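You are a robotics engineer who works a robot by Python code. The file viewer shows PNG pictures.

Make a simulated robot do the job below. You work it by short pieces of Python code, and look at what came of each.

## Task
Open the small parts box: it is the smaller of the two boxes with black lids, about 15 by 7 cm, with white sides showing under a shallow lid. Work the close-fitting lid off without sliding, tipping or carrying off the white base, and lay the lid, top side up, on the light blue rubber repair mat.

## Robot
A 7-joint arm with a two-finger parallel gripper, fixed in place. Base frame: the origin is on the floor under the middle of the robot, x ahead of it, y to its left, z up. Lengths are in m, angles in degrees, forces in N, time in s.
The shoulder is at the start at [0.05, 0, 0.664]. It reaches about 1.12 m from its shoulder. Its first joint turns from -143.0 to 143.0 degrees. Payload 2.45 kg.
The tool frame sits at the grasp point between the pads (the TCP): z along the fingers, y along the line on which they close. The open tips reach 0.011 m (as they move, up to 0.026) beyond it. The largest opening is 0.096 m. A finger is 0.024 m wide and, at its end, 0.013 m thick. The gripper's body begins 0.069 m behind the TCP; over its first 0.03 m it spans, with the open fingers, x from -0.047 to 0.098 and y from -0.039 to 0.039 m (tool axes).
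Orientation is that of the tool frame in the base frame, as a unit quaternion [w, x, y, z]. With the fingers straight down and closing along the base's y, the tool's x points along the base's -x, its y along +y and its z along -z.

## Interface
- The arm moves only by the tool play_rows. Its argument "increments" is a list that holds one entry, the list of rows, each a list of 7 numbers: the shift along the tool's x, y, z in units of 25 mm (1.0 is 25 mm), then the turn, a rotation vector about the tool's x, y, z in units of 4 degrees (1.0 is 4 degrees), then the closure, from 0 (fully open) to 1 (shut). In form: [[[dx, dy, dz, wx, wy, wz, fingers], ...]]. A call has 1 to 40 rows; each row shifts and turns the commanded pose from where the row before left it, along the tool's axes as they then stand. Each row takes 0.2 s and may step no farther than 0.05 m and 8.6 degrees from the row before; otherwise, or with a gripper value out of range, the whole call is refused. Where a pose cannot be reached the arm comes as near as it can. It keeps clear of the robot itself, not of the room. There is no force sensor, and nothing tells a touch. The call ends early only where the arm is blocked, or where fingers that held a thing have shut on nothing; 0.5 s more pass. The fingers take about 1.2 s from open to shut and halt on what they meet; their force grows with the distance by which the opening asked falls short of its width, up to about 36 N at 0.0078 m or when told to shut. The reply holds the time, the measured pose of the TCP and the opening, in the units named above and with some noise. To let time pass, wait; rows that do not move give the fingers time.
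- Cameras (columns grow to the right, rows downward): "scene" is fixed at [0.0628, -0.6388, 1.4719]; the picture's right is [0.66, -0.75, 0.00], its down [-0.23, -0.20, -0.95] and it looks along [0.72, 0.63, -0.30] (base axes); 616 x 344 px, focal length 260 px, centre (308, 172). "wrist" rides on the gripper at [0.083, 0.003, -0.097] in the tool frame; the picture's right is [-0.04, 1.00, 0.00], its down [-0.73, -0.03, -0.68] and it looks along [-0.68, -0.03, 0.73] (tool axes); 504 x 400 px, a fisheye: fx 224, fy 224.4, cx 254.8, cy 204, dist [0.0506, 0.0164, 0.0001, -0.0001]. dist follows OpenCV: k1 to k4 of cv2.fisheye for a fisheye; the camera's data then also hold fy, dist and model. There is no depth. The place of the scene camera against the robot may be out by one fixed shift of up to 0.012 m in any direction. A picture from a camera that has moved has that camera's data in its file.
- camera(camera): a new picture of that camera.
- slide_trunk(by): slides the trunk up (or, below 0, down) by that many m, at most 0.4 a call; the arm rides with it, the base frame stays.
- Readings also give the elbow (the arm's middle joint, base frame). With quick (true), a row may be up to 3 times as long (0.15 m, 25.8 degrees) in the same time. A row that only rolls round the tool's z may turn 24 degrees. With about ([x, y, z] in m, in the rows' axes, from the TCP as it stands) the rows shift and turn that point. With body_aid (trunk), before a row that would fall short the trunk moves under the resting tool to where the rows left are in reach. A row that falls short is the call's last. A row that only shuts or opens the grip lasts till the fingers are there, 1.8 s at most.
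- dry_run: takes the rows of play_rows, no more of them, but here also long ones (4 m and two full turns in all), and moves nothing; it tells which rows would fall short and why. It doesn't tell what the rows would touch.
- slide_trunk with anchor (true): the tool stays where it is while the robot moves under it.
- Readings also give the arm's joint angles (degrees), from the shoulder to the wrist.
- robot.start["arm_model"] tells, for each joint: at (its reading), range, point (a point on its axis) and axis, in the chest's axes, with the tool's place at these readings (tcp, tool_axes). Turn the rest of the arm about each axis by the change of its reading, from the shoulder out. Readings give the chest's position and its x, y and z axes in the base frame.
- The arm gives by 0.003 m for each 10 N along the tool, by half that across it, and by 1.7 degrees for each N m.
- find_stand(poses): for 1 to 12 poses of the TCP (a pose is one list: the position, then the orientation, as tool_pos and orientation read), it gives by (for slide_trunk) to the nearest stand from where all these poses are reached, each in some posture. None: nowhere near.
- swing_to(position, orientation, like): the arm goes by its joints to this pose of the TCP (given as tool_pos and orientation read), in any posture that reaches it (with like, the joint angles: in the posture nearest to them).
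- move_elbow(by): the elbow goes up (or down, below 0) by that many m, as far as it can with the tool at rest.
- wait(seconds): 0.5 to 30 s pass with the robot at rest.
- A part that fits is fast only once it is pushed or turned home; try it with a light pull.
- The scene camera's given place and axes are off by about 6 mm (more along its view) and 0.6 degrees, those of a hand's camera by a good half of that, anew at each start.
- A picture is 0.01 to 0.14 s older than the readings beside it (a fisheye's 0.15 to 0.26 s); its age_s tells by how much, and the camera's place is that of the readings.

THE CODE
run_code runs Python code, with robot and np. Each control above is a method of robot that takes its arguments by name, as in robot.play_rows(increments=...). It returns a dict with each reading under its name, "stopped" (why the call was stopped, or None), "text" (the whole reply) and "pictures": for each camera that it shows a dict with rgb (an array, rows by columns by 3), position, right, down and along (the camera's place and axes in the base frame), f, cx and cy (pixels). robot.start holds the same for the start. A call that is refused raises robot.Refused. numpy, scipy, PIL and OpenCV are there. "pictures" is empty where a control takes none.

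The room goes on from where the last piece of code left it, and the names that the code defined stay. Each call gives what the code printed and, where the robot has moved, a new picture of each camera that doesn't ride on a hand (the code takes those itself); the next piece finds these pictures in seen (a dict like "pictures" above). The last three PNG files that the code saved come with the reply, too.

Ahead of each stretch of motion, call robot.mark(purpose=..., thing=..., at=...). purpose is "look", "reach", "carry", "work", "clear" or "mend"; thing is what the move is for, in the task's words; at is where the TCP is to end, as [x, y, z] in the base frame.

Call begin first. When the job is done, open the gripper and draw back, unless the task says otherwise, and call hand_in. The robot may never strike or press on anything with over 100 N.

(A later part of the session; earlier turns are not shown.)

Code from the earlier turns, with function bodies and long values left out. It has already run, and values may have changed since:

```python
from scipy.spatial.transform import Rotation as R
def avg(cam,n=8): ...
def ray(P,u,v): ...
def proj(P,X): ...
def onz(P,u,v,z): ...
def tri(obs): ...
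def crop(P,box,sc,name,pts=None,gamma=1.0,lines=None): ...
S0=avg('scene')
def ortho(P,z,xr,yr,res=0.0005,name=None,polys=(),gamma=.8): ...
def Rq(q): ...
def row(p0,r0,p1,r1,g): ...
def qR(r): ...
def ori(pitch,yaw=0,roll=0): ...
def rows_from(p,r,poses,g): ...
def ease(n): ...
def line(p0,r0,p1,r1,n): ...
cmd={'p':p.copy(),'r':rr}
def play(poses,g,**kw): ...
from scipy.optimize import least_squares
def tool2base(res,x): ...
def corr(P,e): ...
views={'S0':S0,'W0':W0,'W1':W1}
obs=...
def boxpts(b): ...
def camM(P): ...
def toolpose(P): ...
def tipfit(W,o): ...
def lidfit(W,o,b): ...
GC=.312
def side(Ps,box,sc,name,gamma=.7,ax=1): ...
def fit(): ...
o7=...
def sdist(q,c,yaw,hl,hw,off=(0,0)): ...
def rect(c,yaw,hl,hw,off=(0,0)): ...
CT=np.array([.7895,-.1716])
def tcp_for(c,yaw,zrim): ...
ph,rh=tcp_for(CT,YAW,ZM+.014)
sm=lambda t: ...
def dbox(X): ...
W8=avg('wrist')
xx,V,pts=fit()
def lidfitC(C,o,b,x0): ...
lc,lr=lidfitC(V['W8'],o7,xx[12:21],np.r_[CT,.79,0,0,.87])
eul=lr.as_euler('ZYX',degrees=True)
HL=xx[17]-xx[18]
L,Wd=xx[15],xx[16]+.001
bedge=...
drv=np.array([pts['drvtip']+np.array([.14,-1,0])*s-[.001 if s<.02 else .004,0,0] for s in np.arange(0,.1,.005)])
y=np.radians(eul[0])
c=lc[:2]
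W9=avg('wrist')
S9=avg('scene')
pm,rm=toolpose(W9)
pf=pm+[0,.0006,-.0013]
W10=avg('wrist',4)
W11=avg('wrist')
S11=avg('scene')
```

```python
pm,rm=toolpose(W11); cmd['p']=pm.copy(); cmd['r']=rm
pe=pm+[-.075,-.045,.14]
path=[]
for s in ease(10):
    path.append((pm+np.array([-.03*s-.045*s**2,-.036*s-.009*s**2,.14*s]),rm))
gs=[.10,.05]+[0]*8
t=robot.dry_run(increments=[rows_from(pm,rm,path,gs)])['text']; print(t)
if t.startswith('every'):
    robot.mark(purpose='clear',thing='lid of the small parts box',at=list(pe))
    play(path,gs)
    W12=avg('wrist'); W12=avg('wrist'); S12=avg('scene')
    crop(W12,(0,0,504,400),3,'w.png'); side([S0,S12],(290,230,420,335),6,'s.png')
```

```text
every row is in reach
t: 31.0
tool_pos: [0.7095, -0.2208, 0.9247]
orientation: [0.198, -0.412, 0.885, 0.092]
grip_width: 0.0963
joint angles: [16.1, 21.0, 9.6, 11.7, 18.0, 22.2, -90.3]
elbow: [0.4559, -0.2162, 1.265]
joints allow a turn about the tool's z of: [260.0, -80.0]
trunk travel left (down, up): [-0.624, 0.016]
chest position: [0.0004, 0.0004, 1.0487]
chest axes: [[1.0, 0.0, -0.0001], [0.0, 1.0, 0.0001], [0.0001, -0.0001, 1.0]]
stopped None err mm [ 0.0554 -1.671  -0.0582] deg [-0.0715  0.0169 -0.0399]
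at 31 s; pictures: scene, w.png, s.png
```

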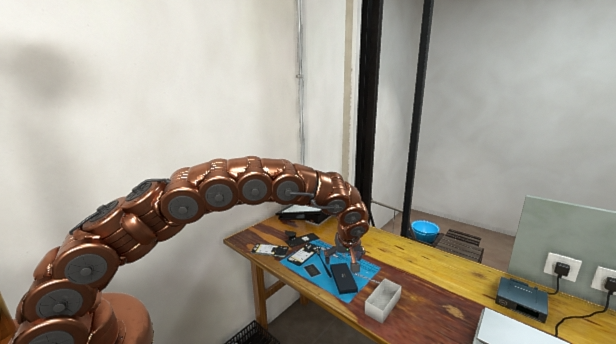

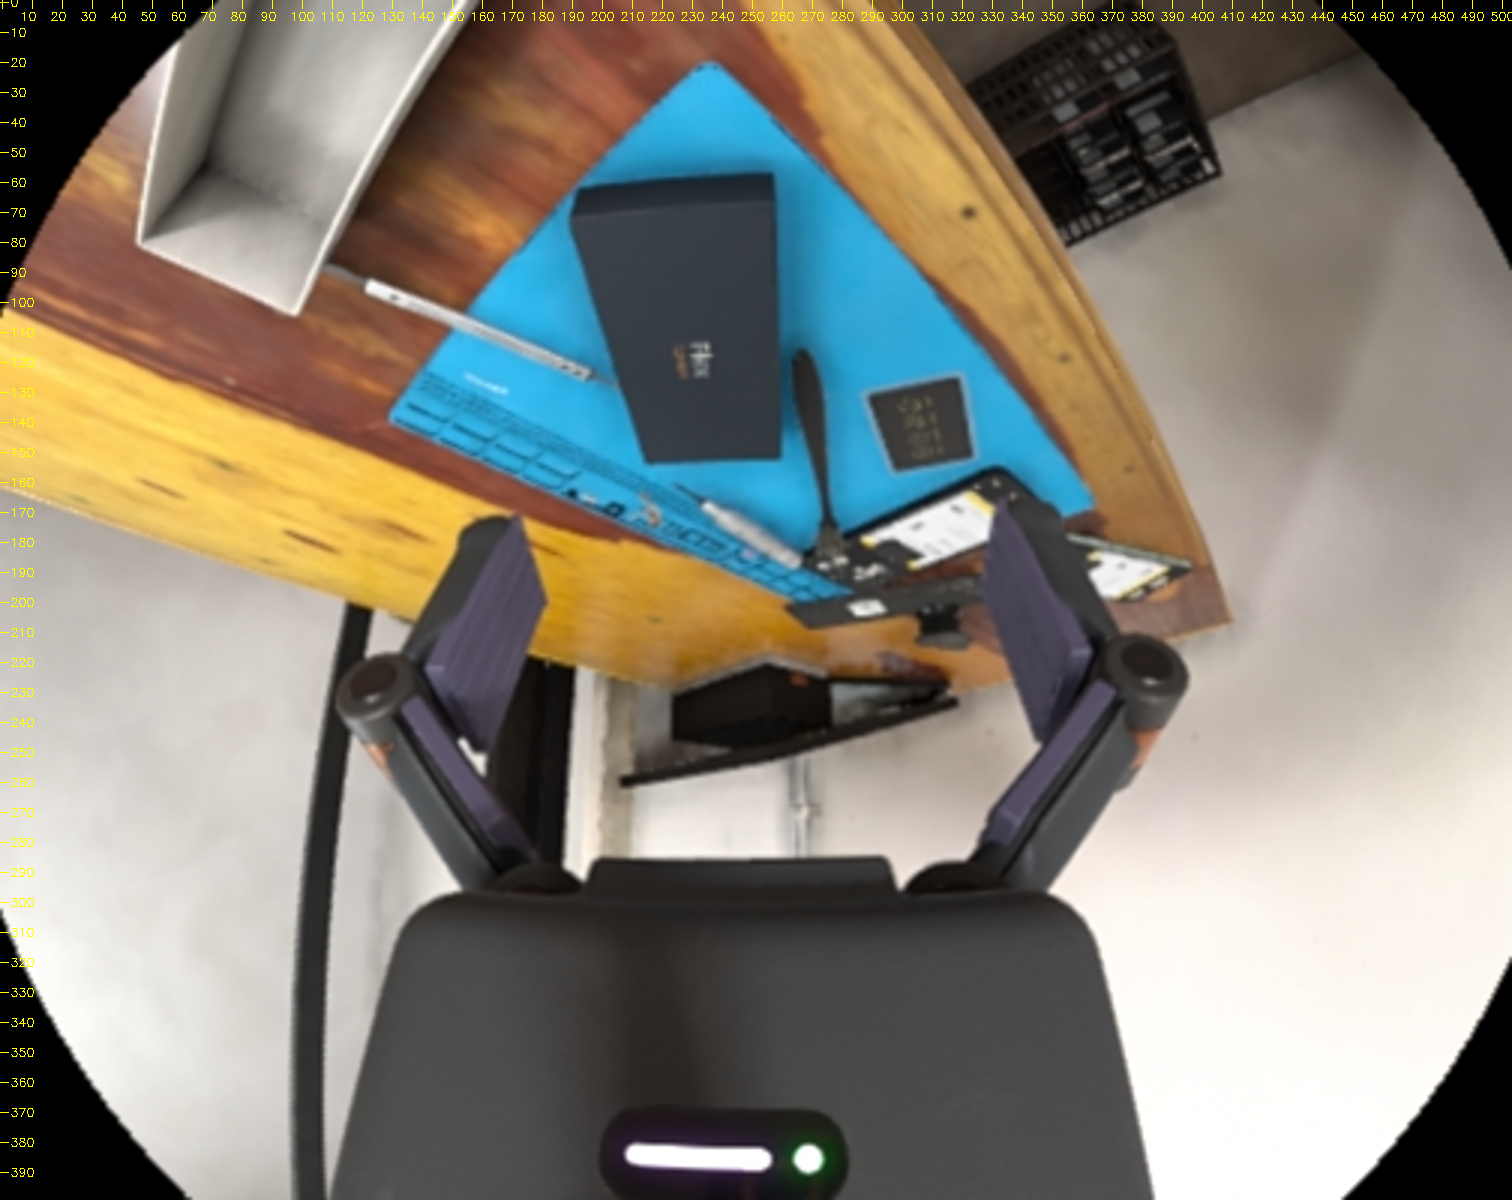

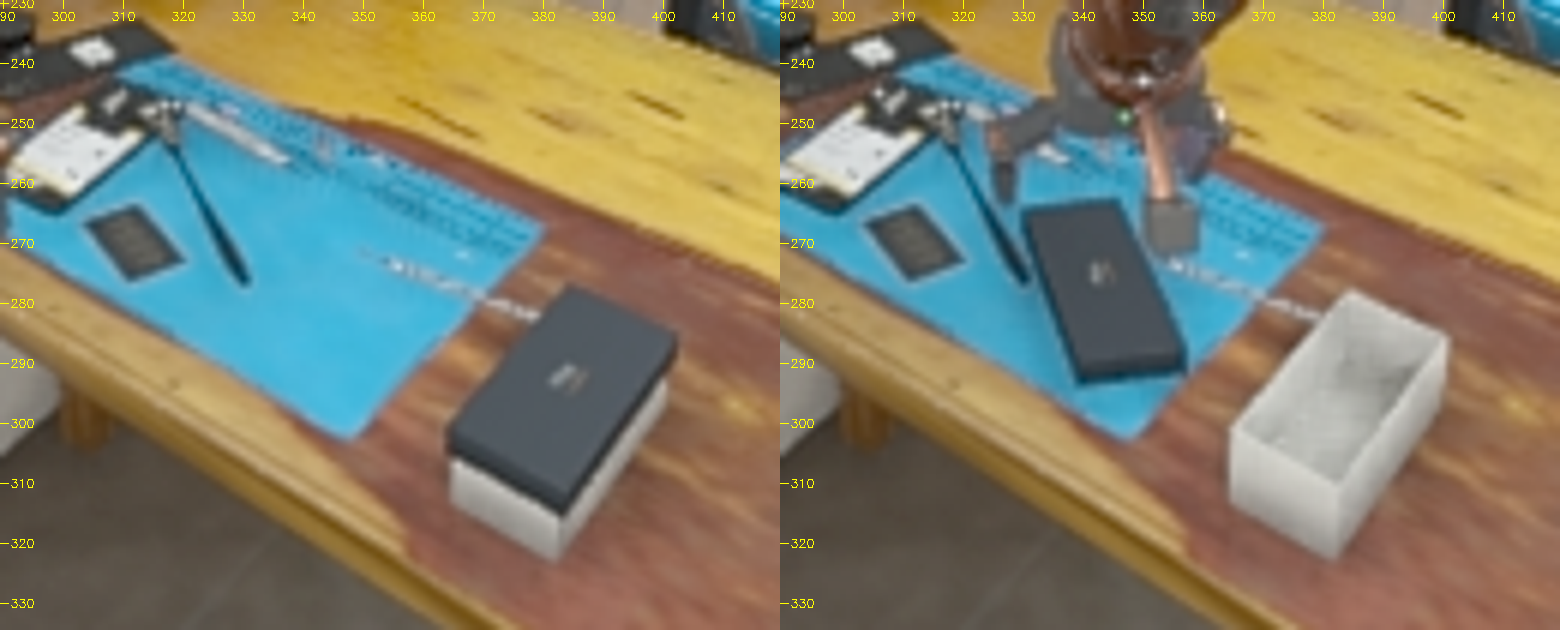

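Request:
hand_in()

```text
Handed in.
```

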